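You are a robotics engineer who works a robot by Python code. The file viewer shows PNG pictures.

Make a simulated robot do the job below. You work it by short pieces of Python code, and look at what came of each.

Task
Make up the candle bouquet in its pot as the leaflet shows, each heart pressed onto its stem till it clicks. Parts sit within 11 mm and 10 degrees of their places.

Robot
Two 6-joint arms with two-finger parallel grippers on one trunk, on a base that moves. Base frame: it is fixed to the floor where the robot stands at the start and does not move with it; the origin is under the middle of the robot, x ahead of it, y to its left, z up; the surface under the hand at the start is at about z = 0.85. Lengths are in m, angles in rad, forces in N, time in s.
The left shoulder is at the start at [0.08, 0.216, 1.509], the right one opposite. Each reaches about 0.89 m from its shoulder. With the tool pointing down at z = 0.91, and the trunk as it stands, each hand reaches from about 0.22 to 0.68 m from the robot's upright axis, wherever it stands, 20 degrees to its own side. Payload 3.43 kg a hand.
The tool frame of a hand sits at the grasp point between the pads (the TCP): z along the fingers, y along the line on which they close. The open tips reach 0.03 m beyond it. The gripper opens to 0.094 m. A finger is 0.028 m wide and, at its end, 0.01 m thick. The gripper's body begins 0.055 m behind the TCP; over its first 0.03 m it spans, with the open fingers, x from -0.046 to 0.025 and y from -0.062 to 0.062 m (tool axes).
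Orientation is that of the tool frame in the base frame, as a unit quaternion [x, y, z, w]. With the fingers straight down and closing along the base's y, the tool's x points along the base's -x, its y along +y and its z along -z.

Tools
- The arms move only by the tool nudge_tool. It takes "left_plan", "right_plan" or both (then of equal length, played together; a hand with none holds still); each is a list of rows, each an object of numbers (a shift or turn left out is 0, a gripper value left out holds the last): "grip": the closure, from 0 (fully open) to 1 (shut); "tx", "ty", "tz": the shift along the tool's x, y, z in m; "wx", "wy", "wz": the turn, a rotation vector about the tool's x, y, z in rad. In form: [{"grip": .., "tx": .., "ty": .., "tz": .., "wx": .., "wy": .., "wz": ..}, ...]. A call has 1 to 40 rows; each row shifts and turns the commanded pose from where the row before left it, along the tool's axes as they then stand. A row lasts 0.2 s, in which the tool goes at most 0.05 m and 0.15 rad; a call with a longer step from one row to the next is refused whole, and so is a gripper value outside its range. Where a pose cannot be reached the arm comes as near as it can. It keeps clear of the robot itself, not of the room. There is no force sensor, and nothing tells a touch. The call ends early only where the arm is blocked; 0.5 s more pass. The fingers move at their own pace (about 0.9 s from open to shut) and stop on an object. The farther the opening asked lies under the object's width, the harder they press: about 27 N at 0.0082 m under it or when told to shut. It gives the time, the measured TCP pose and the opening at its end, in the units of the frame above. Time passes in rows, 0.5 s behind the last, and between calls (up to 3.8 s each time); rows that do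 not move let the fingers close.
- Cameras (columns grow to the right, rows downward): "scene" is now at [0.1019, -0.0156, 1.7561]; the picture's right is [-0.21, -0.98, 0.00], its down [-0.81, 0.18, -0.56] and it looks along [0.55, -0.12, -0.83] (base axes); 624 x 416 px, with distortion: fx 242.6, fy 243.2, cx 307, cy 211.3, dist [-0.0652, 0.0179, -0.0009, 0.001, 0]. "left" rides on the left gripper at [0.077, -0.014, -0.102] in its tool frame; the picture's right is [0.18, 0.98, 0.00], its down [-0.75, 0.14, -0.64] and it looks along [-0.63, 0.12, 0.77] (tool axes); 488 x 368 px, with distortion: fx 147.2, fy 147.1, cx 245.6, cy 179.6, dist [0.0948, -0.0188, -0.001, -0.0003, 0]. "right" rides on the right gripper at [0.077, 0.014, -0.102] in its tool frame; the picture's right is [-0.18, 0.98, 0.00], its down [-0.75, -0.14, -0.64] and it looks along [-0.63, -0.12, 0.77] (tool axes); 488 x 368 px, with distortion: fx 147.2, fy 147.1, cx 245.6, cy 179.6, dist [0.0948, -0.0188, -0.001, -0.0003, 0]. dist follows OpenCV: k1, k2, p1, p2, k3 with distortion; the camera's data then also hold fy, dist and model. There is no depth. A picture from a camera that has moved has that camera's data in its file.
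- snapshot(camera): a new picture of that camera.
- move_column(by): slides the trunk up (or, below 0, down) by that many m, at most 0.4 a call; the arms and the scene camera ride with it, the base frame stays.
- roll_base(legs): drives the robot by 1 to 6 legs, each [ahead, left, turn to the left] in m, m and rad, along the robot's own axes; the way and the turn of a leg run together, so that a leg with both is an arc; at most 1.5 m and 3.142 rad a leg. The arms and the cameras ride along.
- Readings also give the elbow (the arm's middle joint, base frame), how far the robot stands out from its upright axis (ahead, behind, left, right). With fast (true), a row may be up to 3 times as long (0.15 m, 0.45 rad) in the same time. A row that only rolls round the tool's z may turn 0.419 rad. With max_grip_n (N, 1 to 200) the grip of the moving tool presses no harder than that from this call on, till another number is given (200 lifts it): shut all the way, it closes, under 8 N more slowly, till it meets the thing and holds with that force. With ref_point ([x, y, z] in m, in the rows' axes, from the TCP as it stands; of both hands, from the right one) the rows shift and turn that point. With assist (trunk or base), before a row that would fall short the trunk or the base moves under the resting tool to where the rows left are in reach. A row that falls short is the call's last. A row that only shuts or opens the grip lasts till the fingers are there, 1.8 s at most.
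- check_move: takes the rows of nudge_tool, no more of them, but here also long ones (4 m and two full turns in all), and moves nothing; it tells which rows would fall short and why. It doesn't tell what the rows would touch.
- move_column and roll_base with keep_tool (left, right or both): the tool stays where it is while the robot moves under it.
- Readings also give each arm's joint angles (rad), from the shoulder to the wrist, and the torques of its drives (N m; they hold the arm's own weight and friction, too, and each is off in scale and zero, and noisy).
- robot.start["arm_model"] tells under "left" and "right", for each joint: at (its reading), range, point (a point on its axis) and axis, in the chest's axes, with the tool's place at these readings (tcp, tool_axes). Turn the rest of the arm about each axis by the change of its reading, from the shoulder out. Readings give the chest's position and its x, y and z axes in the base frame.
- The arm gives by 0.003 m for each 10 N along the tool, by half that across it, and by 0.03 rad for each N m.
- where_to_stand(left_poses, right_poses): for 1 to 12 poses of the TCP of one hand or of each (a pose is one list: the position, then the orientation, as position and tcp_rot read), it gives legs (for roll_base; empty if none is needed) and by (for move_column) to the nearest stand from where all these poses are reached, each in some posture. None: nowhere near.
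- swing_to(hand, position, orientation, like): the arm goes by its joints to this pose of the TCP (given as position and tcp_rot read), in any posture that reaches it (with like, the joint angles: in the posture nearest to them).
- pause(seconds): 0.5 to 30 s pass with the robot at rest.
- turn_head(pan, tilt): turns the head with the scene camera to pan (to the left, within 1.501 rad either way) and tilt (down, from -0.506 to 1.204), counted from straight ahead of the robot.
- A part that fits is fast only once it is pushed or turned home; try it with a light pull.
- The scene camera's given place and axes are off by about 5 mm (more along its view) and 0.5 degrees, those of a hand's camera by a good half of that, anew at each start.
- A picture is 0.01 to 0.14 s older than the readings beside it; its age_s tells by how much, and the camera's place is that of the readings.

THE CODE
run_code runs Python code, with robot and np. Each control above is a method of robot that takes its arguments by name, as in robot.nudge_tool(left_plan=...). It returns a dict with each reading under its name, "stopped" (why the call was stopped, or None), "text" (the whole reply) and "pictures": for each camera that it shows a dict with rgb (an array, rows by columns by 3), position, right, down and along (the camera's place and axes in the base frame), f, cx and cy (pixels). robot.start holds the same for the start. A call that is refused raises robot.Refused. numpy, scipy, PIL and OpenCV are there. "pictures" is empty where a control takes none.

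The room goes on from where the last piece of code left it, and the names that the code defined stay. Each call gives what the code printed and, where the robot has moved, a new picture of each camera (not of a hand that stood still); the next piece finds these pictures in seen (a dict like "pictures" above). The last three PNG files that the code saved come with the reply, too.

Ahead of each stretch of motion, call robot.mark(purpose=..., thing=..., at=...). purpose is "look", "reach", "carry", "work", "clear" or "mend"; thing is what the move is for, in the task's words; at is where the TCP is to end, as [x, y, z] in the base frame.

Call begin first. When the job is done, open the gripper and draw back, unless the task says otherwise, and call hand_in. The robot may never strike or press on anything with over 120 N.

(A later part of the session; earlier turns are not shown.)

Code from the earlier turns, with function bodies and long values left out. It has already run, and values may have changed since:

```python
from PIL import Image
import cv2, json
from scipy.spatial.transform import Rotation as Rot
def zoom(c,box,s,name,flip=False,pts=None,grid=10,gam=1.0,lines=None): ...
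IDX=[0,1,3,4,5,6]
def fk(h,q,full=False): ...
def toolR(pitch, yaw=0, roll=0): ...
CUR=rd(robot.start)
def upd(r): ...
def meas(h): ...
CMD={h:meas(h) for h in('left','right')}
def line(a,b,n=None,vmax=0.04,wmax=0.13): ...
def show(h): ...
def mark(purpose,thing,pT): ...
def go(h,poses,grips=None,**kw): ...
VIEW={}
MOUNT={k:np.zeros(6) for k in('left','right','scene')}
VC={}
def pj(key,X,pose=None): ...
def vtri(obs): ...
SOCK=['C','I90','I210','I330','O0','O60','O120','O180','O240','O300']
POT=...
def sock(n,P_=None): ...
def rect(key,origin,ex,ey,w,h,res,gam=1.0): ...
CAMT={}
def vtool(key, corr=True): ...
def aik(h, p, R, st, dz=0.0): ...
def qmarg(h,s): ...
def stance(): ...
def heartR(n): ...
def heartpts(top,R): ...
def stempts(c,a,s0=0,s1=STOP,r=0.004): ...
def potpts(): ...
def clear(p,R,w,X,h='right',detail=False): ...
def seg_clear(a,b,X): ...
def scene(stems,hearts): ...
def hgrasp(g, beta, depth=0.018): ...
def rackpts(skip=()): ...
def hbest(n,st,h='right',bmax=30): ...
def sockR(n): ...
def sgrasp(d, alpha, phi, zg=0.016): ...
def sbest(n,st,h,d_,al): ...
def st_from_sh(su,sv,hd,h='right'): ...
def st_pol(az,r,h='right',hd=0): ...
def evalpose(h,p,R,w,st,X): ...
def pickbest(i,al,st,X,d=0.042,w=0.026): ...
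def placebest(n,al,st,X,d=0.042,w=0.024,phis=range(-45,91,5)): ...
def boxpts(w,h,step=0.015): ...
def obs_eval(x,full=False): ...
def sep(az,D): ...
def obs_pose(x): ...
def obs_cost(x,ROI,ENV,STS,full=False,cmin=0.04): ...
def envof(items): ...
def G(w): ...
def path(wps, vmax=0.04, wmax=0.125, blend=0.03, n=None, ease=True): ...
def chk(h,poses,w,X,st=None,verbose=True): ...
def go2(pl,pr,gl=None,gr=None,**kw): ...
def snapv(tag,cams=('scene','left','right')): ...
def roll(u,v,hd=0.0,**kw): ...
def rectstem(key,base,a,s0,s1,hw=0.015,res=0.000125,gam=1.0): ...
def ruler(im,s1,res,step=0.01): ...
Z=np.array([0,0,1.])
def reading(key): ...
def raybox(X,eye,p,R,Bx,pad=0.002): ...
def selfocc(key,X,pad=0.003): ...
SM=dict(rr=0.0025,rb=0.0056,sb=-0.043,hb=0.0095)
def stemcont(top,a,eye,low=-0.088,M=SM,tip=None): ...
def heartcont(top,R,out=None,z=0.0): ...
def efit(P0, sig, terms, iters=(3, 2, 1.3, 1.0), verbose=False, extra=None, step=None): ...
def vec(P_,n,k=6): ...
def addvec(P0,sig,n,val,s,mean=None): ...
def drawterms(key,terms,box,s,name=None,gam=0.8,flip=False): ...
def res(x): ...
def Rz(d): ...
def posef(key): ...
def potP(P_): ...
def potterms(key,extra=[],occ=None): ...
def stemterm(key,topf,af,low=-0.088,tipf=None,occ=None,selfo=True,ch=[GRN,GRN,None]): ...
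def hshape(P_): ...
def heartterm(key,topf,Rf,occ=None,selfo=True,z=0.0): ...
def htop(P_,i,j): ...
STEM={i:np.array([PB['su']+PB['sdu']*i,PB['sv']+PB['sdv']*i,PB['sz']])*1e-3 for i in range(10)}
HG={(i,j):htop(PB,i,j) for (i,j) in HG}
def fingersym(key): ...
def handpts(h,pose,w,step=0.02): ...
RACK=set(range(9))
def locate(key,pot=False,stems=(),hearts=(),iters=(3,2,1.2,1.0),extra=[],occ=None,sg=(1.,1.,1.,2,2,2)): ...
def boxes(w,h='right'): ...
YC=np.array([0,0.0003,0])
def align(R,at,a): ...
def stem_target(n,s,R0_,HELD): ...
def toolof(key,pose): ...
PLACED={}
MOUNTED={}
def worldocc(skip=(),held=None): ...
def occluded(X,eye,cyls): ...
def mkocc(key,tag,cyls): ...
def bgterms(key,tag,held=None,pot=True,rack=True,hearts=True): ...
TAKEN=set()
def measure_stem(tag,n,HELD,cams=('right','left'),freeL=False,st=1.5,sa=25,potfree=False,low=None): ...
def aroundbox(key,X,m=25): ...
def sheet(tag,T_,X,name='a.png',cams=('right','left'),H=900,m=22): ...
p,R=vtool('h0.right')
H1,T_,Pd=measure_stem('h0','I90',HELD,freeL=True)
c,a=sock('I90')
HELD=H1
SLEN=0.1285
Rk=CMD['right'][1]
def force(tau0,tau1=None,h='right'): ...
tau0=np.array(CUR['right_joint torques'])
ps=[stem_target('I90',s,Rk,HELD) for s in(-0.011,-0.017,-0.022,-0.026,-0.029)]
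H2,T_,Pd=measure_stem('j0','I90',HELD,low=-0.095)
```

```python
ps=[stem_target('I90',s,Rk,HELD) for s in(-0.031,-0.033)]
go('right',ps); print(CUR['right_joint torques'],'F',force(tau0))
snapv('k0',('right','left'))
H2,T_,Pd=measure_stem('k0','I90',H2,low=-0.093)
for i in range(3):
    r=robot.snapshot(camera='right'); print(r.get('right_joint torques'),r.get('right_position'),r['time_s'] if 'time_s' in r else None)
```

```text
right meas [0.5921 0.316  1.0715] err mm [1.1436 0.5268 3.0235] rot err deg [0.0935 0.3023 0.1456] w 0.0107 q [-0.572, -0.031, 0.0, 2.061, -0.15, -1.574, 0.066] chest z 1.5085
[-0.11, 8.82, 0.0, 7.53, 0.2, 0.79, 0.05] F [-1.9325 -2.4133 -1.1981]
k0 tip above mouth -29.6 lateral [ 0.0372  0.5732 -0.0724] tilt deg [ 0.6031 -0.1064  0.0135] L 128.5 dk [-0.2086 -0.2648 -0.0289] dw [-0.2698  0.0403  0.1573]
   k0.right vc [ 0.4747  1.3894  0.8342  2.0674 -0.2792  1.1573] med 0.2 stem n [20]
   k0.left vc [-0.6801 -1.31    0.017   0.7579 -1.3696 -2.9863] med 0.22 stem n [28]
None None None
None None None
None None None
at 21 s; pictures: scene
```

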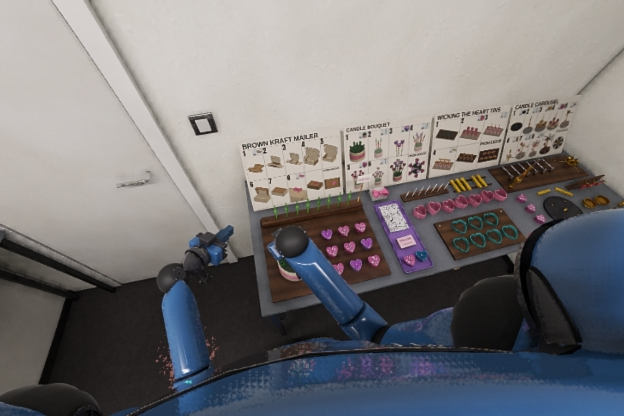

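```python
ps=[stem_target('I90',s,Rk,HELD) for s in(-0.035,-0.037)]
go('right',ps); print(CUR['right_joint torques'],'F',force(tau0))
snapv('l0',('right','left'))
H2,T_,Pd=measure_stem('l0','I90',H2,low=-0.093)
sheet('l0',T_,np.array([c-a*0.03,c+a*0.13,sock('O300')[0],sock('O120')[0]]))
```

```text
right meas [0.5918 0.3158 1.0714] err mm [0.8229 0.7685 6.892 ] rot err deg [ 0.3186 -0.1199  0.0599] w 0.0107 q [-0.571, -0.035, 0.0, 2.063, -0.148, -1.566, 0.065] chest z 1.508
[0.78, 5.43, 0.06, 3.13, 0.08, -0.12, 0.04] F [  0.9271  -3.2894 -12.4795]
l0 tip above mouth -29.7 lateral [ 0.094   0.4155 -0.0525] tilt deg [ 0.186   0.0495 -0.0062] L 128.5 dk [ 0.0084  0.2396 -0.0845] dw [ 0.263   0.0973 -0.1528]
   l0.right vc [ 0.2497  1.119   1.8145  0.1881 -0.4665 -0.0907] med 0.2 stem n [21]
   l0.left vc [ 0.2174 -0.5688  0.6626 -0.863  -0.386  -1.2385] med 0.23 stem n [27]
at 22 s; pictures: scene, a.png
```

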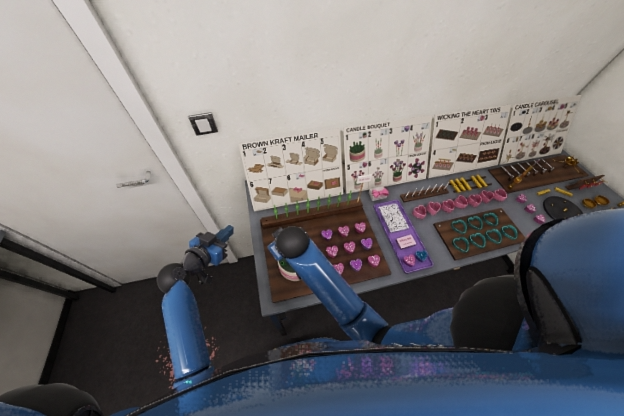

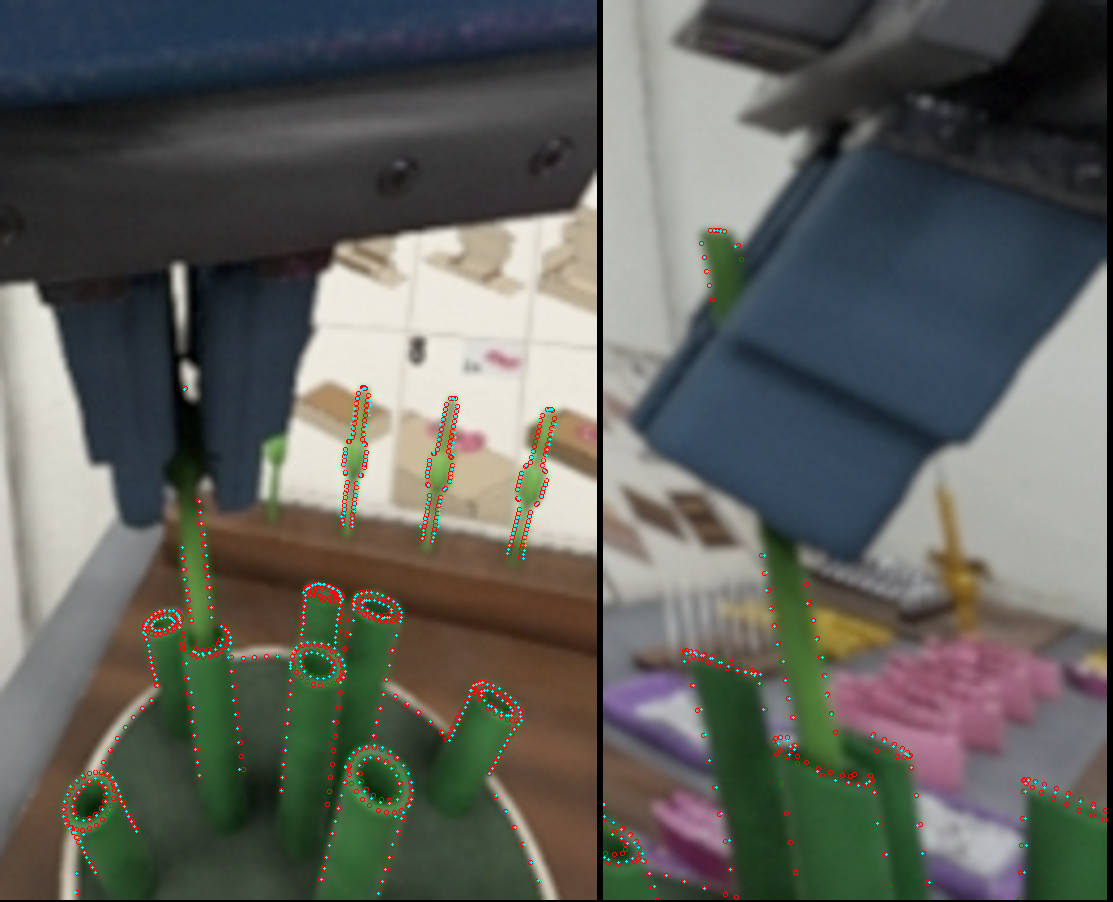

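```python
DEPTH=0.0297; STOP=SLEN-DEPTH
ps=[stem_target('I90',s,Rk,HELD) for s in(-0.032,-0.028,-0.026)]
go('right',ps); print(CUR['right_joint torques'],'F',force(tau0))
snapv('m0',('right','left'))
H2,T_,Pd=measure_stem('m0','I90',H2,low=-0.093)
```

```text
right meas [0.5915 0.3163 1.0756] err mm [ 0.5706 -0.0664  0.1787] rot err deg [ 0.2009  0.1869 -0.0696] w 0.0107 q [-0.572, -0.026, 0.0, 2.072, -0.15, -1.59, 0.065] chest z 1.5086
[-0.66, 10.42, 0.01, 7.79, -0.17, 1.0, 0.08] F [-0.0675 -1.6075 -0.5041]
m0 tip above mouth -25.4 lateral [ 0.3372  0.4485 -0.0566] tilt deg [ 0.4812 -0.1567  0.0199] L 128.5 dk [-0.0724 -0.1478 -0.074 ] dw [-0.1537 -0.1179  0.0886]
   m0.right vc [-1.0581 -0.5114  0.495   0.3432  1.8838  3.6058] med 0.2 stem n [19]
   m0.left vc [-0.0759 -0.732   0.8625 -0.035  -1.3088 -2.534 ] med 0.22 stem n [29]
at 23 s; pictures: scene, right
```

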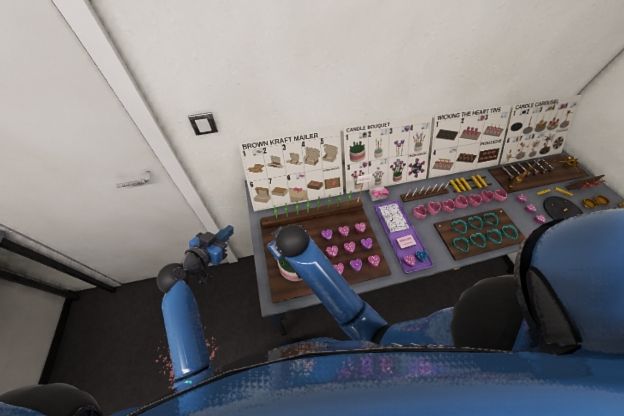

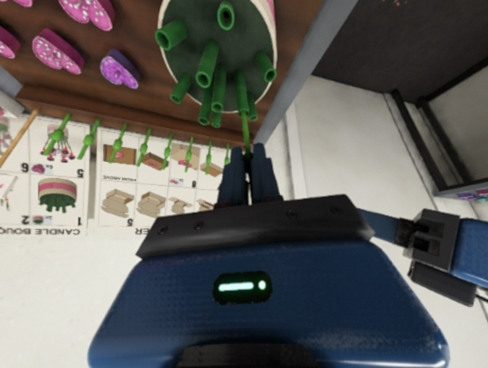

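```python
SH=0.119
def curscene(skip=(),skiprack=(),skiph=(),left=True):
    X=[potpts()]
    for n,(t,a) in PLACED.items():
        if n not in skip: X.append(stempts(t-a*STOP,a,0,STOP,0.003)); X.append(stempts(t-a*0.053,a,0,0.02,0.0057)[::3])
    for n,(t,R) in MOUNTED.items():
        if 'h'+n not in skip: X.append(heartpts(t,R))
    for i in RACK:
        if i not in skiprack: X.append(stempts(STEM[i]-Z*0.093,Z,0,0.093,0.003)); X.append(stempts(STEM[i]-Z*0.053,Z,0,0.02,0.0057)[::3])
    if CARDIN:
        c=STEM[9]-Z*0.093; X.append(stempts(c,Z,0,0.13,0.003)); X.append(np.array([c+[0,y,z] for y in np.linspace(-.03,.03,7) for z in np.linspace(0.13,0.175,5)]))
    for ij in HG:
        if ij not in TAKEN and ij not in skiph: X.append(heartpts(HG[ij],np.eye(3)))
    if left: X.append(handpts('left',meas('left'),0.0,0.025))
    return np.concatenate(X)
CARDIN=True
PLACED['I90']=(c+a*STOP,a)
st=stance()
for i in(1,2):
  X=curscene(skiprack=range(i+1))
  for phi in(-15,-8,0,8,15,25):
    pg,Rg=sgrasp(0.043,30,phi); print(i,phi,np.round(evalpose('right',STEM[i]+pg,Rg,0.026,st,X),3),np.round(clear(STEM[i]+pg,Rg,0.026,X,detail=True)*1e3))
```

```text
1 -15 [0.379 0.014] [50. 14. 52. 14. 38. 64. 27. 52.]
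1 -8 [0.444 0.013] [51. 15. 53. 13. 35. 65. 22. 56.]
1 0 [0.502 0.014] [52. 16. 53. 14. 32. 62. 16. 57.]
1 8 [0.54  0.004] [52. 15. 52. 13. 29. 59.  4. 54.]
1 15 [0.557 0.004] [51. 15. 51. 11. 27. 54.  4. 52.]
1 25 [0.552 0.004] [49. 13. 49.  8. 22. 46.  4. 61.]
2 -15 [0.521 0.01 ] [50. 14. 52. 14. 38. 68. 10. 62.]
2 -8 [0.578 0.004] [51. 15. 53. 13. 35. 65.  4. 61.]
2 0 [0.626 0.004] [52. 16. 53. 14. 32. 62.  4. 57.]
2 8 [0.654 0.003] [52. 15. 52. 13. 29. 59.  3. 60.]
2 15 [0.661 0.004] [51. 15. 51. 11. 27. 54.  4. 70.]
2 25 [0.644 0.008] [49. 13. 49.  8. 22. 46. 23. 80.]
at 23 s; pictures: none, as the robot has not moved
```

```python
CB=np.array([-.024,.024,-.024,.024,-.028,.004])
def boxes(w,h='right'):
    g=w/2; cy=0.014 if h=='right' else -0.014
    return np.array([[-.014,.014,g,g+.0105,0,.03],[-.014,.014,-g-.0105,-g,0,.03],[-.014,.014,g,g+.015,-.055,0],[-.014,.014,-g-.015,-g,-.055,0],
      [-.046,.025,-.062,.062,-.085,-.055],[-.046,.033,-.064,.064,-.125,-.085],[.03,.10,cy-.015,cy+.015,-.155,-.118],[-.040,.040,-.040,.040,-.25,-.125]])
def _sd(Y,Bx):
    c=(Bx[:,0::2]+Bx[:,1::2])/2; e=(Bx[:,1::2]-Bx[:,0::2])/2; q=np.abs(Y[:,None]-c)-e; return np.linalg.norm(np.maximum(q,0),axis=2)+np.minimum(q.max(2),0)
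def clear(p,R,w,X,h='right',detail=False):
    Y=(X-p)@R; Y=Y[(np.abs(Y[:,:2])<0.22).all(1)&(Y[:,2]<0.15)&(Y[:,2]>-0.35)]
    if len(Y)==0: return np.full(9,0.1) if detail else 0.1
    d=np.c_[_sd(Y,boxes(w,h)),_sd((Y-CAMT[h][0])@CAMT[h][1],CB[None])]
    return d.min(0) if detail else d.min()
_bp=boxpts
def campts(h,k=3):
    Y=np.stack(np.meshgrid(*[np.linspace(CB[2*i],CB[2*i+1],k) for i in range(3)]),-1).reshape(-1,3); return CAMT[h][0]+Y@CAMT[h][1].T
def handpts(h,pose,w,step=0.02): return pose[0]+np.r_[boxpts(w,h,step),campts(h)]@pose[1].T
p,R=vtool('g0.right')
def boxlines(key,P8):
    uv=pj(key,P8); return [[uv[i],uv[j]] for i in range(8) for j in range(i+1,8) if bin(i^j).count('1')==1]
def corners(b): return np.array([[b[i],b[2+j],b[4+k]] for i in(0,1) for j in(0,1) for k in(0,1)])
Ls=boxlines('g0.left',p+(CAMT['right'][0]+corners(CB)@CAMT['right'][1].T)@R.T)
for b in boxes(0.026)[[0,4,5,6]]: Ls+=boxlines('g0.left',p+corners(b)@R.T)
zoom(VIEW['g0.left']['rgb'],(140,40,280,200),7,'a.png',gam=0.7,flip=True,lines=Ls,grid=0)
for i in(1,2):
  X=curscene(skiprack=range(i+1))
  for phi in(-8,0,8,15,25):
    pg,Rg=sgrasp(0.043,30,phi); print(i,phi,np.round(evalpose('right',STEM[i]+pg,Rg,0.026,st,X),3),np.round(clear(STEM[i]+pg,Rg,0.026,X,detail=True)*1e3))
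```

```text
1 -8 [0.444 0.013] [51. 15. 53. 13. 35. 65. 38. 58. 24.]
1 0 [0.502 0.014] [52. 16. 53. 14. 32. 62. 28. 59. 24.]
1 8 [0.54  0.013] [52. 15. 52. 13. 29. 59. 26. 56. 15.]
1 15 [0.557 0.011] [51. 15. 51. 11. 27. 55. 30. 54. 16.]
1 25 [0.552 0.008] [49. 13. 49.  8. 22. 46. 29. 64. 19.]
2 -8 [0.578 0.013] [51. 15. 53. 13. 35. 65. 32. 63. 14.]
2 0 [0.626 0.012] [52. 16. 53. 14. 32. 62. 25. 59. 12.]
2 8 [0.654 0.013] [52. 15. 52. 13. 29. 59. 24. 63. 14.]
2 15 [0.661 0.011] [51. 15. 51. 11. 27. 55. 23. 73. 14.]
2 25 [0.644 0.008] [49. 13. 49.  8. 22. 46. 41. 79. 24.]
at 23 s; pictures: a.png
```

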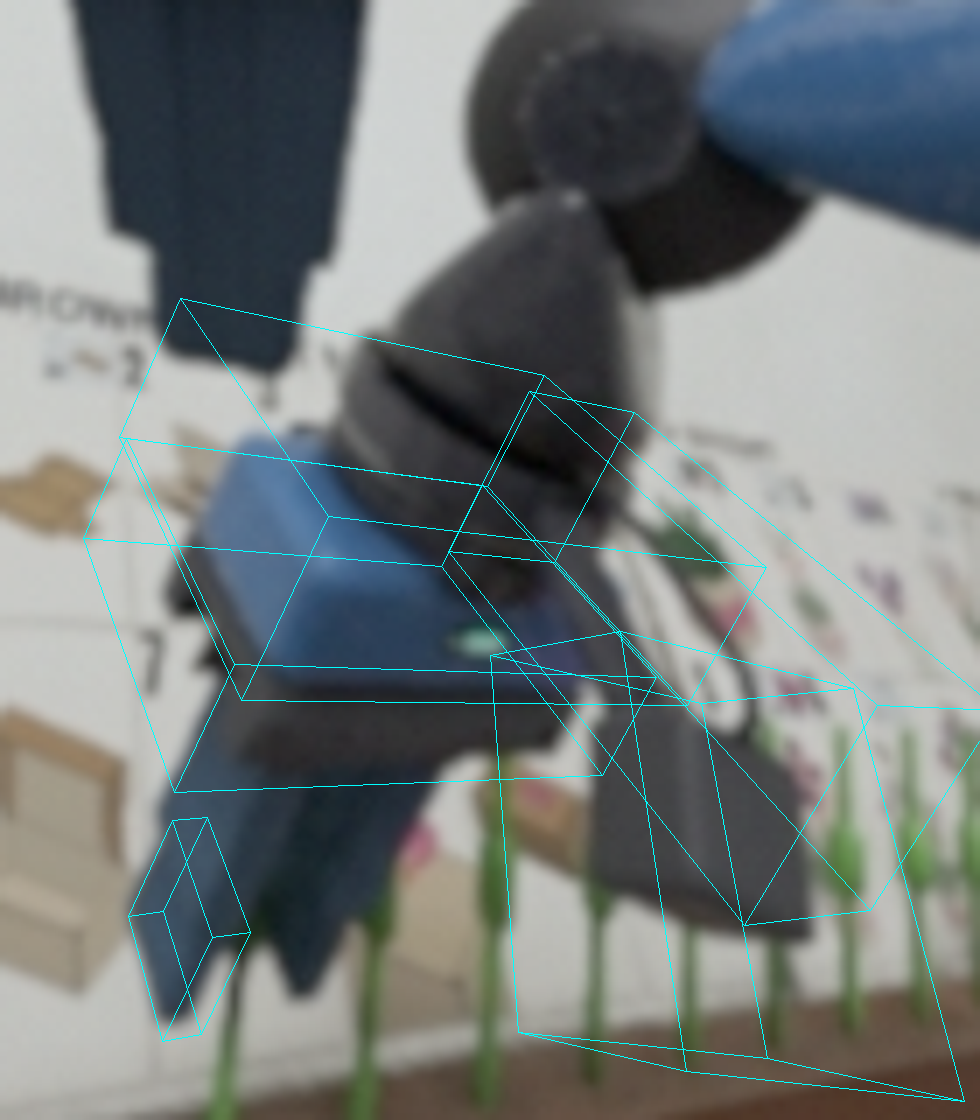

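```python
def hold(pose): return (pose[0].copy(),pose[1].copy())
seat=stem_target('I90',-0.033,Rk,HELD)
pg,Rg=sgrasp(0.043,30,0); GP=(STEM[1]+pg-Rg@YC,Rg)
upp=(seat[0]+a*0.075,Rk)
ps=path([seat,upp,(np.array([0.70,0.32,1.15]),toolR(30,10)),(GP[0]+[0,0,0.13],Rg),(GP[0]+[0,0,0.03],Rg)],blend=0.025)
ps+=path([ps[-1],GP],vmax=0.015,ease=False)
X=curscene(skiprack=[1])
e=chk('right',ps,0.026,X); print(np.round(e[:,1]*1e3))
assert e[1:,1].min()>0.005
mark('work','first stem',seat[0])
go('right',[stem_target('I90',-0.030,Rk,HELD),seat,seat],[None,None,G(0.026)])
mark('reach','second stem',GP[0])
go('right',ps)
snapv('g1',('right','left'))
def at_rack(tag,i,d=0.043):
    k=tag+'.right'; T_=locate(k,stems=[j for j in RACK if abs(j-i)<=5],sg=(1.5,1.5,1.5,3,3,3))
    p,R=vtool(k); print('tool',p,'grip point in tool',((STEM[i]-[0,0,d]-p)@R-YC)*1e3,'axis',Z@R); return T_
T_=at_rack('g1',1)
```

```text
right 13 rows; min joint margin 0.23 (row 2), min clearance 8 mm (row 0), max dq 0.18
[ 8. 10. 22. 56. 79. 58. 47. 43. 32. 18. 14. 13. 13.]
right meas [0.5917 0.3161 1.0682] err mm [ 0.6966  0.539  -0.2765] rot err deg [ 0.2009  0.1869 -0.0696] w 0.0255 q [-0.572, -0.033, 0.0, 2.056, -0.148, -1.567, 0.066] chest z 1.5086
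right meas [0.7939 0.3199 0.9583] err mm [-0.5918  1.9647 -2.1941] rot err deg [-0.2124  0.1733  0.2071] w 0.0255 q [-0.414, 0.468, 0.0, 1.012, -0.232, -1.007, 0.471] chest z 1.5095
g1.right vc [-1.2513 -0.1473  1.3373  2.426   1.6074  1.8735] n 339 med 0.19
tool [0.7946 0.3191 0.9576] grip point in tool [-1.4344 -1.219  13.4641] axis [-0.4961 -0.0006 -0.8683]
at 28 s; pictures: scene, right
```

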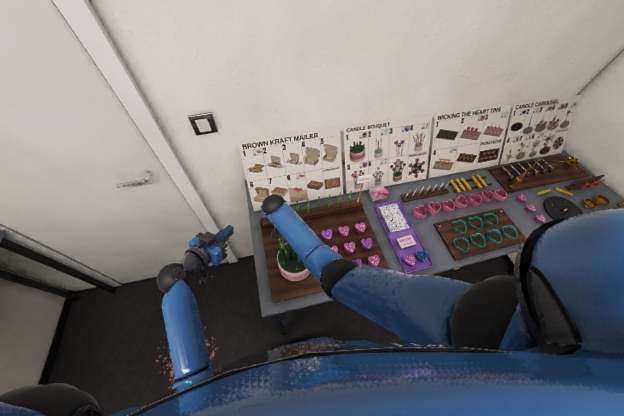

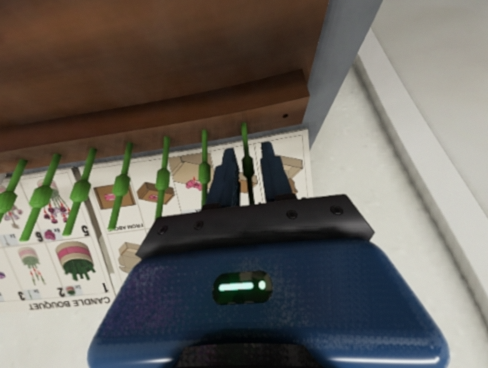

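```python
def grab_stem(tag,i,d=0.043,gain=0.7):
    p,R=vtool(tag+'.right'); off=(STEM[i]-[0,0,d]-p)@R-YC
    CMD['right']=(p,R); q=(p+R[:,1]*off[1]*gain,R)
    go('right',[q,q],[None,1.0]); snapv(tag+'c',('right',))
    locate(tag+'c.right',stems=[j for j in RACK if abs(j-i)<=5 and j!=i],sg=(1.5,1.5,1.5,3,3,3)) if len(RACK)>1 else None
    p,R=vtool(tag+'c.right'); t=(STEM[i]-p)@R; a_=Z@R; print('held',(t-a_*d)*1e3,a_)
    t[1]=YC[1]+d*0; a_[1]=0; a_/=np.linalg.norm(a_); CMD['right']=(p,R); RACK.discard(i)
    return dict(t=t,a=a_,L=SLEN)
def carry_plan(n,HELD,R0_,via,s=0.008,lift=0.07,w=0.011,show_=True):
    tgt=stem_target(n,s,R0_,HELD); p0,R0c=CMD['right']; c,a=sock(n)
    ps=path([CMD['right'],(p0+[0,0,0.022],R0c)],vmax=0.015,ease=False)
    ps+=path([ps[-1],(p0+[0,0,lift],R0c)]+via+[(tgt[0]+a*0.014,tgt[1]),tgt],blend=0.02,vmax=0.035)
    X=curscene(); e=chk('right',ps,w,X)
    dense=[q for a_,b_ in zip(ps[:-1],ps[1:]) for q in line(a_,b_,n=3)]
    sc=[seg_clear(p+R@HELD['t'],p+R@(HELD['t']-HELD['a']*HELD['L']),X)-0.003 for p,R in dense]
    if show_: print('hand',np.round(e[:,1]*1e3),'\nstem',np.round(np.array(sc).reshape(-1,3).min(1)*1e3),'\nmarg',e[:,0].round(2))
    return ps
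mark('reach','second stem',GP[0])
HELD=grab_stem('g1',1)
n='I210'; R0_=sockR(n)@toolR(30,40)
ps=carry_plan(n,HELD,R0_,[(np.array([0.755,0.295,1.12]),toolR(30,12)),(np.array([0.64,0.26,1.128]),toolR(33,28))])
```

```text
right meas [0.7953 0.3195 0.9575] err mm [ 0.7104  1.2823 -0.1167] rot err deg [-0.1769 -0.0863 -0.0875] w 0.0106 q [-0.412, 0.464, 0.0, 1.019, -0.23, -1.011, 0.469] chest z 1.5095
g1c.right vc [-2.7175  0.3171  0.7253  0.9302  0.8263  2.9483] n 309 med 0.11
held [-1.5044 -0.0958 14.3295] [-0.4954  0.     -0.8687]
right 14 rows; min joint margin 0.23 (row 12), min clearance 21 mm (row 1), max dq 0.16
hand [21. 21. 24. 27. 28. 33. 55. 58. 63. 62. 52. 37. 41. 43.] 
stem [36. 36. 36. 33. 34. 38. 58. 66. 49. 29. 23. 18.  7.] 
marg [0.56 0.62 0.71 0.77 0.67 0.57 0.48 0.44 0.42 0.4  0.38 0.3  0.23 0.24]
at 29 s; pictures: scene, right
```

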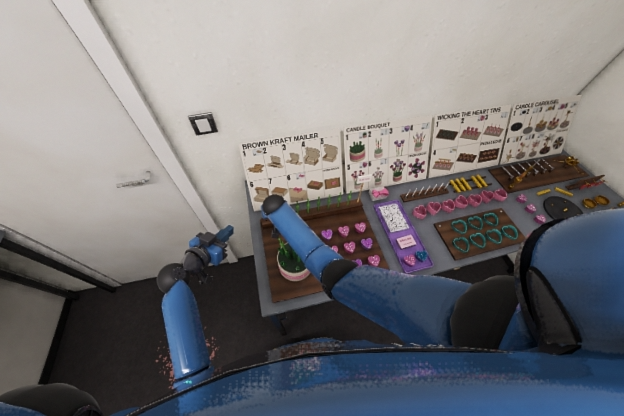

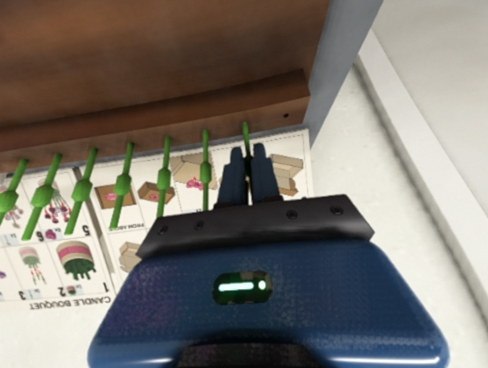

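```python
mark('carry','second stem',stem_target(n,-DEPTH,R0_,HELD)[0])
go('right',ps)
snapv('h1',('right','left'))
H1,T_,Pd=measure_stem('h1',n,HELD)
def sview(tag,T_,n,top=0.14):
    c,a=sock(n); sheet(tag,T_,np.array([c-a*0.03,c+a*top,sock('O300')[0],sock('O120')[0]]),H=700)
sview('h1',T_,n)
```

```text
right meas [0.5538 0.2557 1.1032] err mm [-1.4303 -1.0769 -1.7229] rot err deg [ 0.0989 -0.1872 -0.1149] w 0.0106 q [-0.26, -0.264, 0.0, 2.325, 0.248, -1.461, -0.401] chest z 1.508
h1 tip above mouth 6.5 lateral [-1.8696  1.1068 -0.1344] tilt deg [-0.3066 -0.1554 -0.0434] L 128.5 dk [-0.3053  0.775  -0.0572] dw [ 0.1254 -0.0526 -0.0715]
   h1.right vc [-0.0584  0.639   0.1348 -1.528  -1.231   1.735 ] med 0.19 stem n [26]
   h1.left vc [ 0.704  -0.1625  0.8328  0.6954  0.53   -2.2394] med 0.25 stem n [20]
at 32 s; pictures: scene, right, a.png
```

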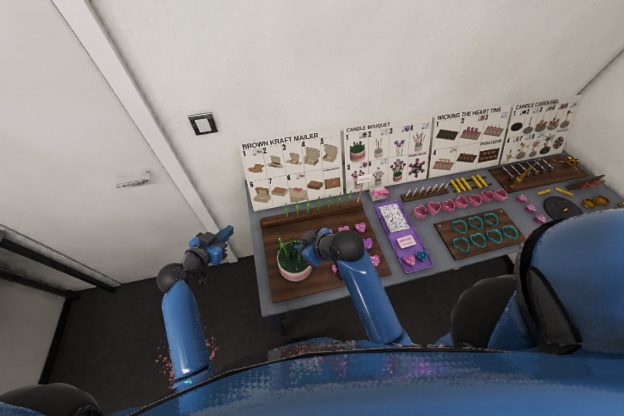

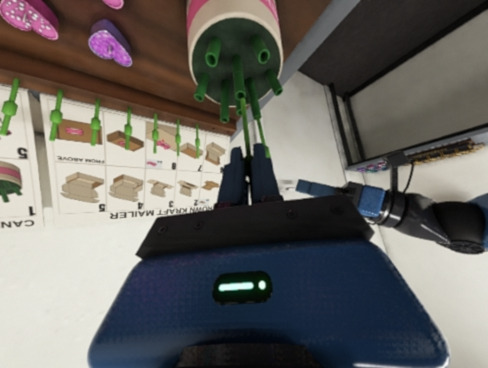

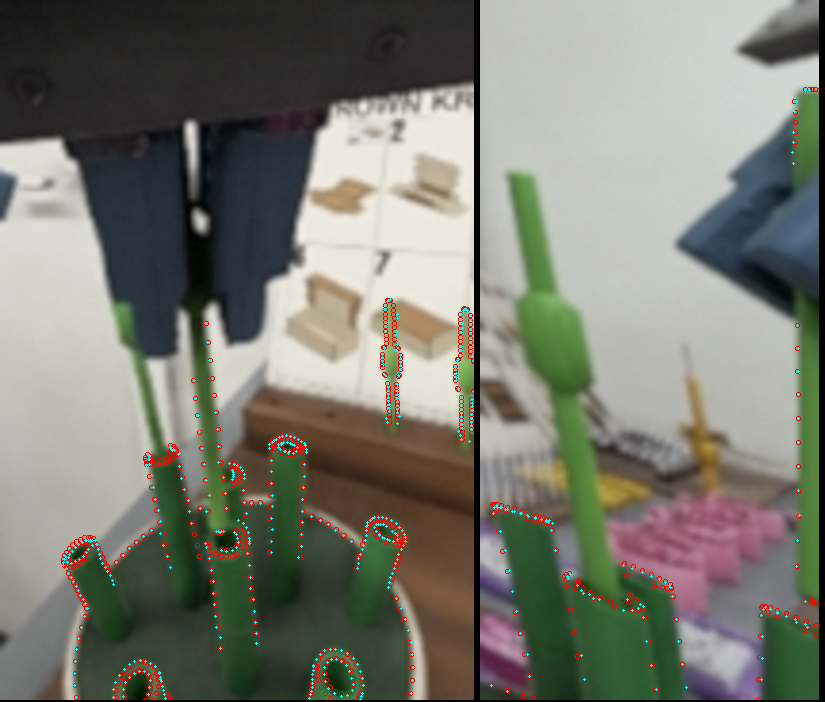

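```python
HELD=H1; CMD['right']=vtool('h1.right'); Rk=CMD['right'][1]
mark('work','second stem',stem_target(n,-DEPTH,Rk,HELD)[0])
go('right',[stem_target(n,0.0045,Rk,HELD),stem_target(n,0.003,Rk,HELD)])
snapv('i1',('right','left'))
H1,T_,Pd=measure_stem('i1',n,HELD)
```

```text
right meas [0.5562 0.2576 1.1006] err mm [0.1    1.2498 0.8452] rot err deg [-0.3185  0.1945 -0.0349] w 0.0106 q [-0.262, -0.244, 0.0, 2.309, 0.243, -1.475, -0.398] chest z 1.5093
i1 tip above mouth 4.4 lateral [0.9643 1.4986 0.2003] tilt deg [0.2215 0.4935 0.0555] L 128.5 dk [-0.218   0.2114  0.1286] dw [ 0.1903  0.1281 -0.108 ]
   i1.right vc [ 0.2798  0.5371  1.4141  0.5067 -0.8898  2.3442] med 0.2 stem n [25]
   i1.left vc [-0.3051 -1.6306  0.3054  1.4413  0.9434 -0.6312] med 0.25 stem n [30]
at 33 s; pictures: scene, right
```

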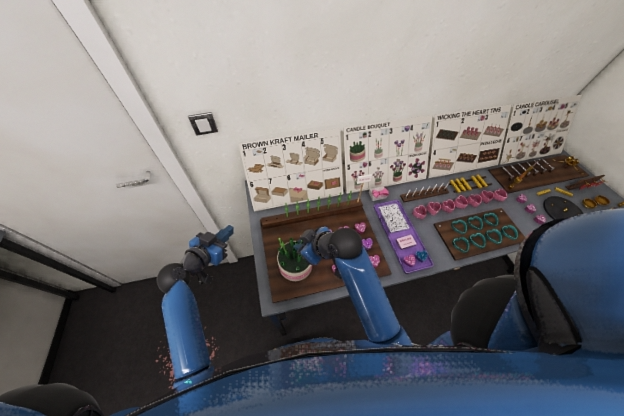

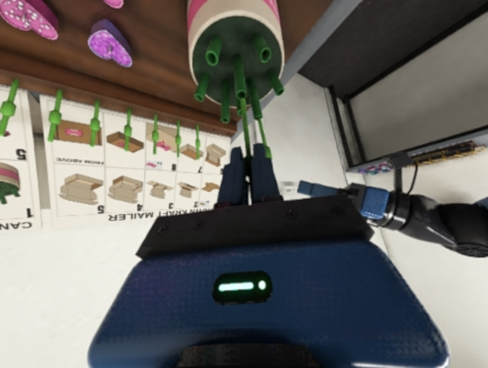

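```python
r=upd(robot.pause(seconds=1.0)); show('right')
snapv('i1b',('right','left'))
H1b,T_,Pd=measure_stem('i1b',n,H1)
for k in('h1.right','i1.right','i1b.right'):
    p,R=vtool(k); print(k,p,aik('right',p,R,stance())[0],reading(k)['right_joint angles'],reading(k)['chest position'],np.array(reading(k)['chest axes'][2]))
print(aik('right',*CMD['right'],stance())[0])
```

```text
right meas [0.5564 0.2575 1.1007] err mm [0.2752 1.1108 0.9452] rot err deg [-0.3185  0.1945 -0.0349] w 0.0106 q [-0.262, -0.244, 0.0, 2.309, 0.243, -1.475, -0.398] chest z 1.5093
i1b tip above mouth 4.1 lateral [1.107  1.2797 0.202 ] tilt deg [0.1471 0.4274 0.0431] L 128.5 dk [ 0.0637 -0.0449  0.1159] dw [-0.0282 -0.0498  0.0157]
   i1b.right vc [ 0.1776  0.2627  1.2037 -0.2456 -0.9444  1.9984] med 0.2 stem n [25]
   i1b.left vc [-0.5239 -1.3068 -0.267   0.4371  0.6556 -0.7609] med 0.24 stem n [41]
h1.right [0.5534 0.257  1.1029] [-0.2596 -0.257   0.      2.3206  0.2493 -1.4625 -0.4016] [-0.26, -0.264, 0.0, 2.325, 0.248, -1.461, -0.401] [0.2771, 0.2439, 1.508] [ 0.0006 -0.0002  1.    ]
i1.right [0.5573 0.2582 1.1014] [-0.2637 -0.2395  0.      2.3062  0.2429 -1.4762 -0.3962] [-0.262, -0.244, 0.0, 2.309, 0.243, -1.475, -0.398] [0.2749, 0.2453, 1.5093] [0. 0. 1.]
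i1b.right [0.5573 0.258  1.1013] [-0.2628 -0.2405  0.      2.3063  0.2433 -1.4745 -0.3972] [-0.262, -0.244, 0.0, 2.309, 0.243, -1.475, -0.398] [0.275, 0.2452, 1.5093] [ 0.0001 -0.0001  1.    ]
[-0.2552 -0.2496  0.      2.3063  0.2507 -1.4627 -0.4063]
at 34 s; pictures: scene
```

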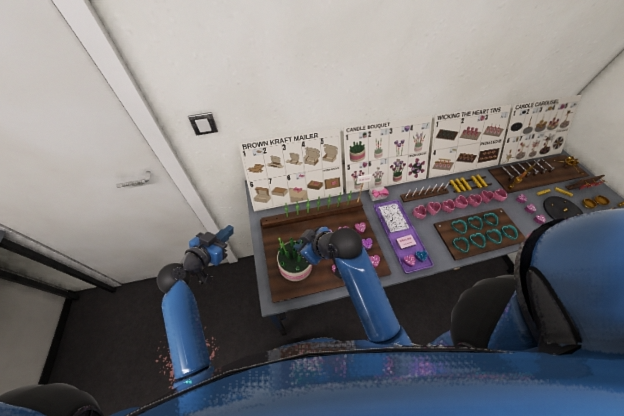

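```python
HELD=H1b; CMD['right']=vtool('i1b.right'); Rk=CMD['right'][1]
def dq_report(k0,k1,cmd):
    q0=aik('right',*vtool(k0),stance())[0]; print('cmd dq',(aik('right',*cmd,stance())[0]-q0)[IDX]*1e3,'\nvis dq',(aik('right',*vtool(k1),stance())[0]-q0)[IDX]*1e3,'\nenc dq',(np.array(reading(k1)['right_joint angles'])-reading(k0)['right_joint angles'])[IDX]*1e3)
def stem_shift(n,s,HELD,R):
    c,a=sock(n); return c+a*s-R@(HELD['t']-HELD['a']*HELD['L']),R
go('right',[stem_shift(n,0.003,HELD,Rk),stem_shift(n,0.001,HELD,Rk)])
snapv('j1',('right','left'))
H1,T_,Pd=measure_stem('j1',n,HELD)
dq_report('i1b.right','j1.right',CMD['right'])
```

```text
right meas [0.5576 0.2556 1.0974] err mm [ 1.1104 -1.2686 -0.6022] rot err deg [-0.0869 -0.0158  0.005 ] w 0.0106 q [-0.258, -0.25, 0.0, 2.306, 0.244, -1.466, -0.403] chest z 1.5093
j1 tip above mouth 2.4 lateral [0.1387 0.1688 0.0258] tilt deg [0.1798 0.2039 0.0326] L 128.5 dk [ 0.1043 -0.1546 -0.4413] dw [-0.1136 -0.1427  0.0639]
   j1.right vc [-0.3177  0.2534  0.6386 -0.8128 -0.4472  1.6814] med 0.2 stem n [24]
   j1.left vc [-0.139  -1.369  -0.3484  0.2309  0.1284 -1.2543] med 0.24 stem n [27]
cmd dq [ 3.4967 -6.7831 -5.5482  2.2541 11.2192 -6.008 ] 
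vis dq [ 4.096  -4.2949 -3.5966  3.2843  5.9736 -5.1786] 
enc dq [ 4. -6. -3.  1.  9. -5.]
at 35 s; pictures: scene
```

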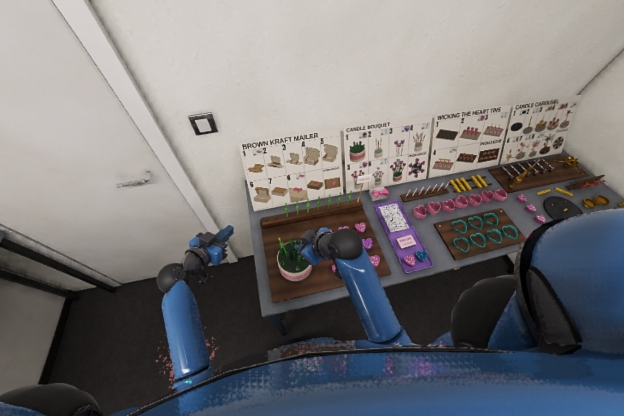

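```python
HELD=H1; CMD['right']=vtool('j1.right'); Rk=CMD['right'][1]; tau0=np.array(CUR['right_joint torques'])
INS=(-0.001,-0.005,-0.011,-0.018,-0.025,-0.030,-0.033)
go('right',[stem_shift(n,s,HELD,Rk) for s in INS]); print('F',force(tau0))
snapv('k1',('right','left'))
H1,T_,Pd=measure_stem('k1',n,HELD,low=-0.093); sview('k1',T_,n,0.11)
```

```text
right meas [0.5595 0.2584 1.066 ] err mm [-0.9014 -0.63    2.0397] rot err deg [ 0.1678 -0.3214  0.0244] w 0.0106 q [-0.258, -0.272, 0.0, 2.215, 0.253, -1.351, -0.433] chest z 1.5086
F [ 1.9344 -0.2276 -8.5696]
k1 tip above mouth -29.7 lateral [-0.5214 -0.5948 -0.0947] tilt deg [-0.0925  0.6588  0.0316] L 128.5 dk [-0.2001  0.2332 -0.1562] dw [ 0.3984  0.3503 -0.2248]
   k1.right vc [ 1.031   0.7198  1.485   1.733  -1.2295  2.1963] med 0.2 stem n [17]
   k1.left vc [-0.4154 -0.2539 -0.5832 -0.3684 -2.5482 -2.6157] med 0.24 stem n [20]
at 36 s; pictures: scene, right, a.png
```

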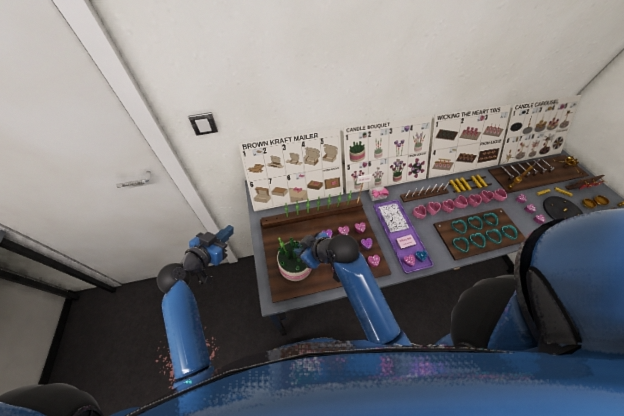

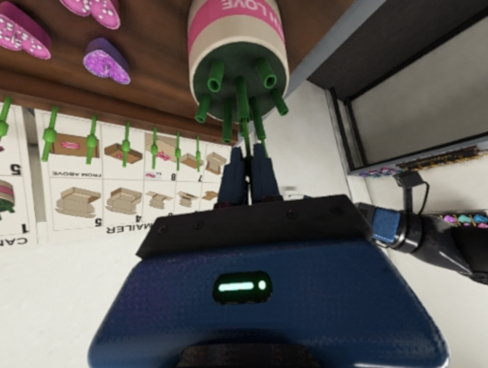

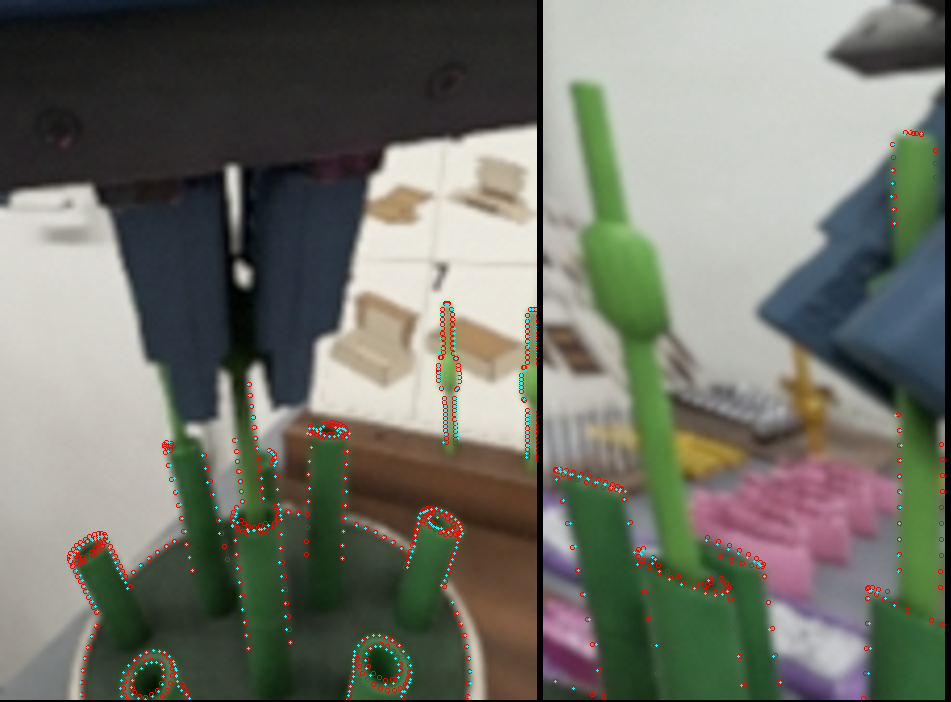

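```python
def slowend(wps,dirn,d=(0.009,0.004,0.0015,0.0),**kw):
    # path that ends with a few short rows along dirn (pointing back from the end)
    e=wps[-1]; ps=path(wps[:-1]+[(e[0]+dirn*(d[0]+0.010),e[1])],**kw)
    return ps+[(e[0]+dirn*x,e[1]) for x in d]
def densechk(h,ps,w,X,start=None):
    pp=([start] if start else [])+ps
    dense=[q for a_,b_ in zip(pp[:-1],pp[1:]) for q in line(a_,b_,n=3)]
    e=np.array([evalpose(h,p,R,w,stance(),X) for p,R in dense]).reshape(-1,3,2).min(1)
    print(h,len(ps),'rows; clr',np.round(e[:,1]*1e3).astype(int),'\n  marg',e[:,0].round(2)); return e
c,a=sock(n); PLACED[n]=(c+a*STOP,a); seat=CMD['right']
pg,Rg=sgrasp(0.043,30,-3); GP=(STEM[2]+pg-Rg@YC,Rg)
ps=slowend([seat,(seat[0]+a*0.075,Rk),(np.array([0.66,0.25,1.155]),toolR(32,20)),(GP[0]+[0,0,0.13],Rg),GP],Z,blend=0.025)
e=densechk('right',ps,0.026,curscene(skiprack=[2]),seat)
assert e[:,1].min()>0.005 and e[:,0].min()>0.05
mark('clear','second stem',seat[0]+a*0.075)
go('right',[hold(seat)],[G(0.026)])
mark('reach','third stem',GP[0])
go('right',ps)
snapv('g2',('right',))
T_=at_rack('g2',2)
```

```text
right 16 rows; clr [ 7  7  3 28 58 63 57 48 45 26 18 13 13 13 13 13] 
  marg [0.31 0.2  0.21 0.25 0.31 0.33 0.39 0.47 0.55 0.65 0.77 0.72 0.66 0.63 0.61 0.6 ]
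Traceback (most recent call last):
  File "code53", line 15, in <module>
    assert e[:,1].min()>0.005 and e[:,0].min()>0.05
           ^^^^^^^^^^^^^^^^^^^^^^^^^^^^^^^^^^^^^^^^
AssertionError
at 36 s; pictures: none, as the robot has not moved
```

```python
ps=slowend([seat,(seat[0]+a*0.088,Rk),(np.array([0.66,0.25,1.155]),toolR(32,20)),(GP[0]+[0,0,0.13],Rg),GP],Z,blend=0.02,vmax=0.035)
e=densechk('right',ps,0.026,curscene(skiprack=[2]),seat)
assert e[:,1].min()>0.005 and e[:,0].min()>0.05
mark('clear','second stem',seat[0]+a*0.075)
go('right',[hold(seat)],[G(0.026)])
mark('reach','third stem',GP[0])
go('right',ps)
snapv('g2',('right',))
T_=at_rack('g2',2)
```

```text
right 18 rows; clr [ 7  7  8 18 38 61 65 58 52 48 46 21 18 13 13 13 13 13] 
  marg [0.31 0.22 0.15 0.17 0.25 0.3  0.32 0.38 0.44 0.51 0.59 0.68 0.78 0.72 0.66 0.63 0.61 0.6 ]
right meas [0.5595 0.2568 1.0628] err mm [-0.9441 -2.1946 -1.1603] rot err deg [ 0.1678 -0.3214  0.0244] w 0.0256 q [-0.257, -0.274, 0.0, 2.206, 0.255, -1.34, -0.436] chest z 1.5091
right meas [0.7959 0.2723 0.9621] err mm [ 1.411  -1.6212  1.6059] rot err deg [-0.132  -0.4991 -0.2158] w 0.0256 q [-0.335, 0.408, 0.0, 1.115, -0.218, -1.033, 0.442] chest z 1.5091
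g2.right vc [-1.369   0.1344  0.505  -0.4257  0.7085  1.2824] n 332 med 0.19
tool [0.7952 0.2722 0.9614] grip point in tool [ 1.3429  1.6302 16.391 ] axis [-0.5077  0.0007 -0.8615]
at 41 s; pictures: scene, right
```

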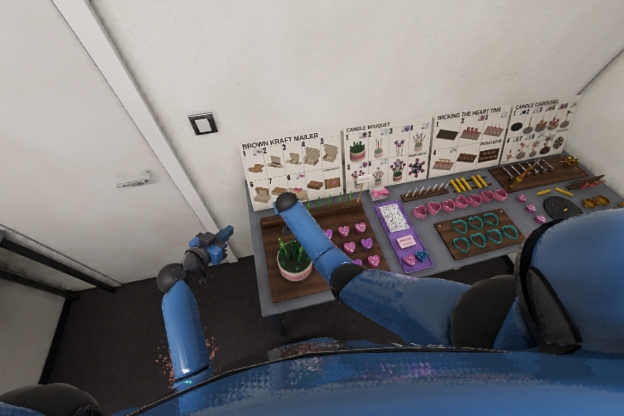

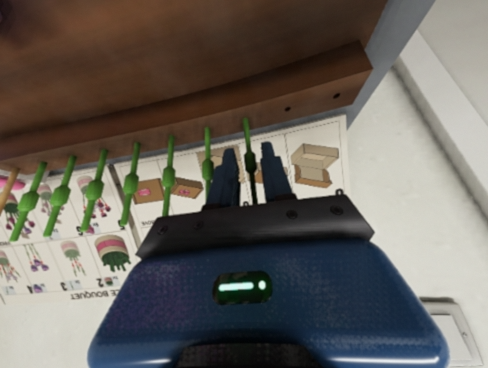

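```python
mark('reach','third stem',GP[0])
HELD=grab_stem('g2',2,gain=0.9)
n='I330'; X=curscene()
for phi in range(-15,91,15):
    R0_=sockR(n)@toolR(30,phi); print(phi,[np.round(evalpose('right',*stem_target(n,s,R0_,HELD),0.026,stance(),X),3) for s in(-0.034,0.02,0.055)])
```

```text
right meas [0.7948 0.2739 0.9612] err mm [-0.4885  0.1843 -0.2405] rot err deg [0.0145 0.0448 0.1072] w 0.0106 q [-0.34, 0.414, 0.0, 1.105, -0.222, -1.028, 0.447] chest z 1.5091
g2c.right vc [-0.729   0.2777  1.1502  0.1756  2.0182  0.8403] n 301 med 0.19
held [ 1.2402  0.0656 15.6987] [-0.507   0.0013 -0.862 ]
-15 [array([0.318, 0.011]), array([0.159, 0.041]), array([0.056, 0.058])]
0 [array([0.393, 0.014]), array([0.224, 0.041]), array([0.115, 0.055])]
15 [array([0.43 , 0.012]), array([0.258, 0.042]), array([0.145, 0.054])]
30 [array([0.421, 0.009]), array([0.252, 0.043]), array([0.143, 0.054])]
45 [array([0.368, 0.01 ]), array([0.209, 0.041]), array([0.107, 0.056])]
60 [array([0.286, 0.017]), array([0.14 , 0.039]), array([0.048, 0.055])]
75 [array([0.19 , 0.025]), array([0.056, 0.038]), array([-0.027,  0.053])]
90 [array([0.091, 0.027]), array([-0.034,  0.041]), array([-0.11 ,  0.053])]
at 42 s; pictures: scene, right
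```

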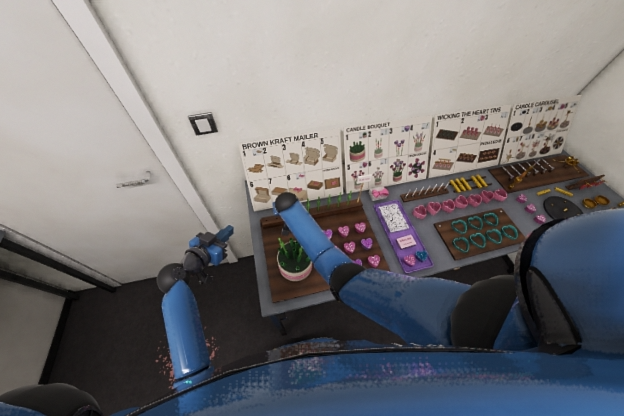

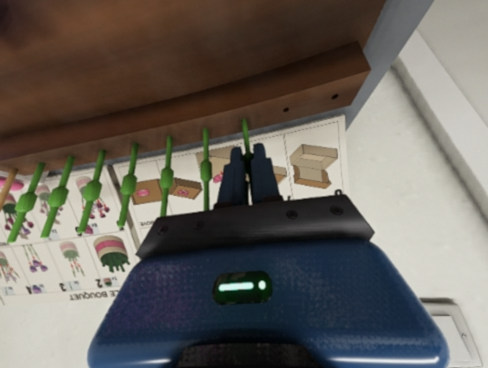

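```python
def carry_plan(n,HELD,R0_,via,s=0.006,lift=0.07,w=0.011,app=0.0):
    tgt=stem_target(n,s,R0_,HELD); p0,R0c=CMD['right']; c,a=sock(n)
    ps=path([CMD['right'],(p0+[0,0,0.022],R0c)],vmax=0.015,ease=False)
    ps+=slowend([ps[-1],(p0+[0,0,lift],R0c)]+via+([(tgt[0]+a*app,tgt[1])] if app else [])+[tgt],a,d=(0.006,0.003,0.001,0.0),blend=0.02,vmax=0.035)
    X=curscene(); e=densechk('right',ps,w,X,CMD['right']); pp=[CMD['right']]+ps
    dense=[q for a_,b_ in zip(pp[:-1],pp[1:]) for q in line(a_,b_,n=3)]
    sc=np.array([seg_clear(p+R@HELD['t'],p+R@(HELD['t']-HELD['a']*HELD['L']),X)-0.003 for p,R in dense]).reshape(-1,3).min(1)
    print('  stem',np.round(sc*1e3).astype(int))
    return ps,(e[:,1].min()>0.007 and e[:,0].min()>0.04 and sc[:-4].min()>0.007)
R0_=sockR(n)@toolR(30,-4)
ps,ok=carry_plan(n,HELD,R0_,[(np.array([0.775,0.27,1.12]),toolR(29,-3))])
assert ok
mark('carry','third stem',stem_target(n,-DEPTH,R0_,HELD)[0])
go('right',ps)
snapv('h2',('right','left'))
H1,T_,Pd=measure_stem('h2',n,HELD); sview('h2',T_,n)
```

```text
right 16 rows; clr [17 18 21 25 32 41 52 60 55 54 54 47 43 42 41 41] 
  marg [0.64 0.71 0.78 0.76 0.65 0.55 0.44 0.38 0.32 0.27 0.22 0.2  0.21 0.24 0.25 0.25]
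  stem [36 36 36 36 36 39 42 59 66 48 23 20 10  8  6  5]
right meas [0.6285 0.2625 1.109 ] err mm [ 2.028  -0.0152  1.8318] rot err deg [ 0.1189  0.242  -0.2928] w 0.0106 q [-0.415, 0.077, 0.0, 2.084, -0.143, -1.763, 0.435] chest z 1.5091
h2 tip above mouth 7.5 lateral [ 1.643   0.9643 -0.119 ] tilt deg [-0.8004  0.1565  0.0975] L 128.5 dk [-0.0706  0.6643  0.1638] dw [ 0.1963 -0.9784 -0.1154]
   h2.right vc [-0.2909  0.1056 -0.1871 -0.8523  1.0483  0.2133] med 0.19 stem n [23]
   h2.left vc [ 1.065  -0.4905  0.4169 -1.1762 -0.6826 -1.5593] med 0.22 stem n [27]
at 46 s; pictures: scene, right, a.png
```

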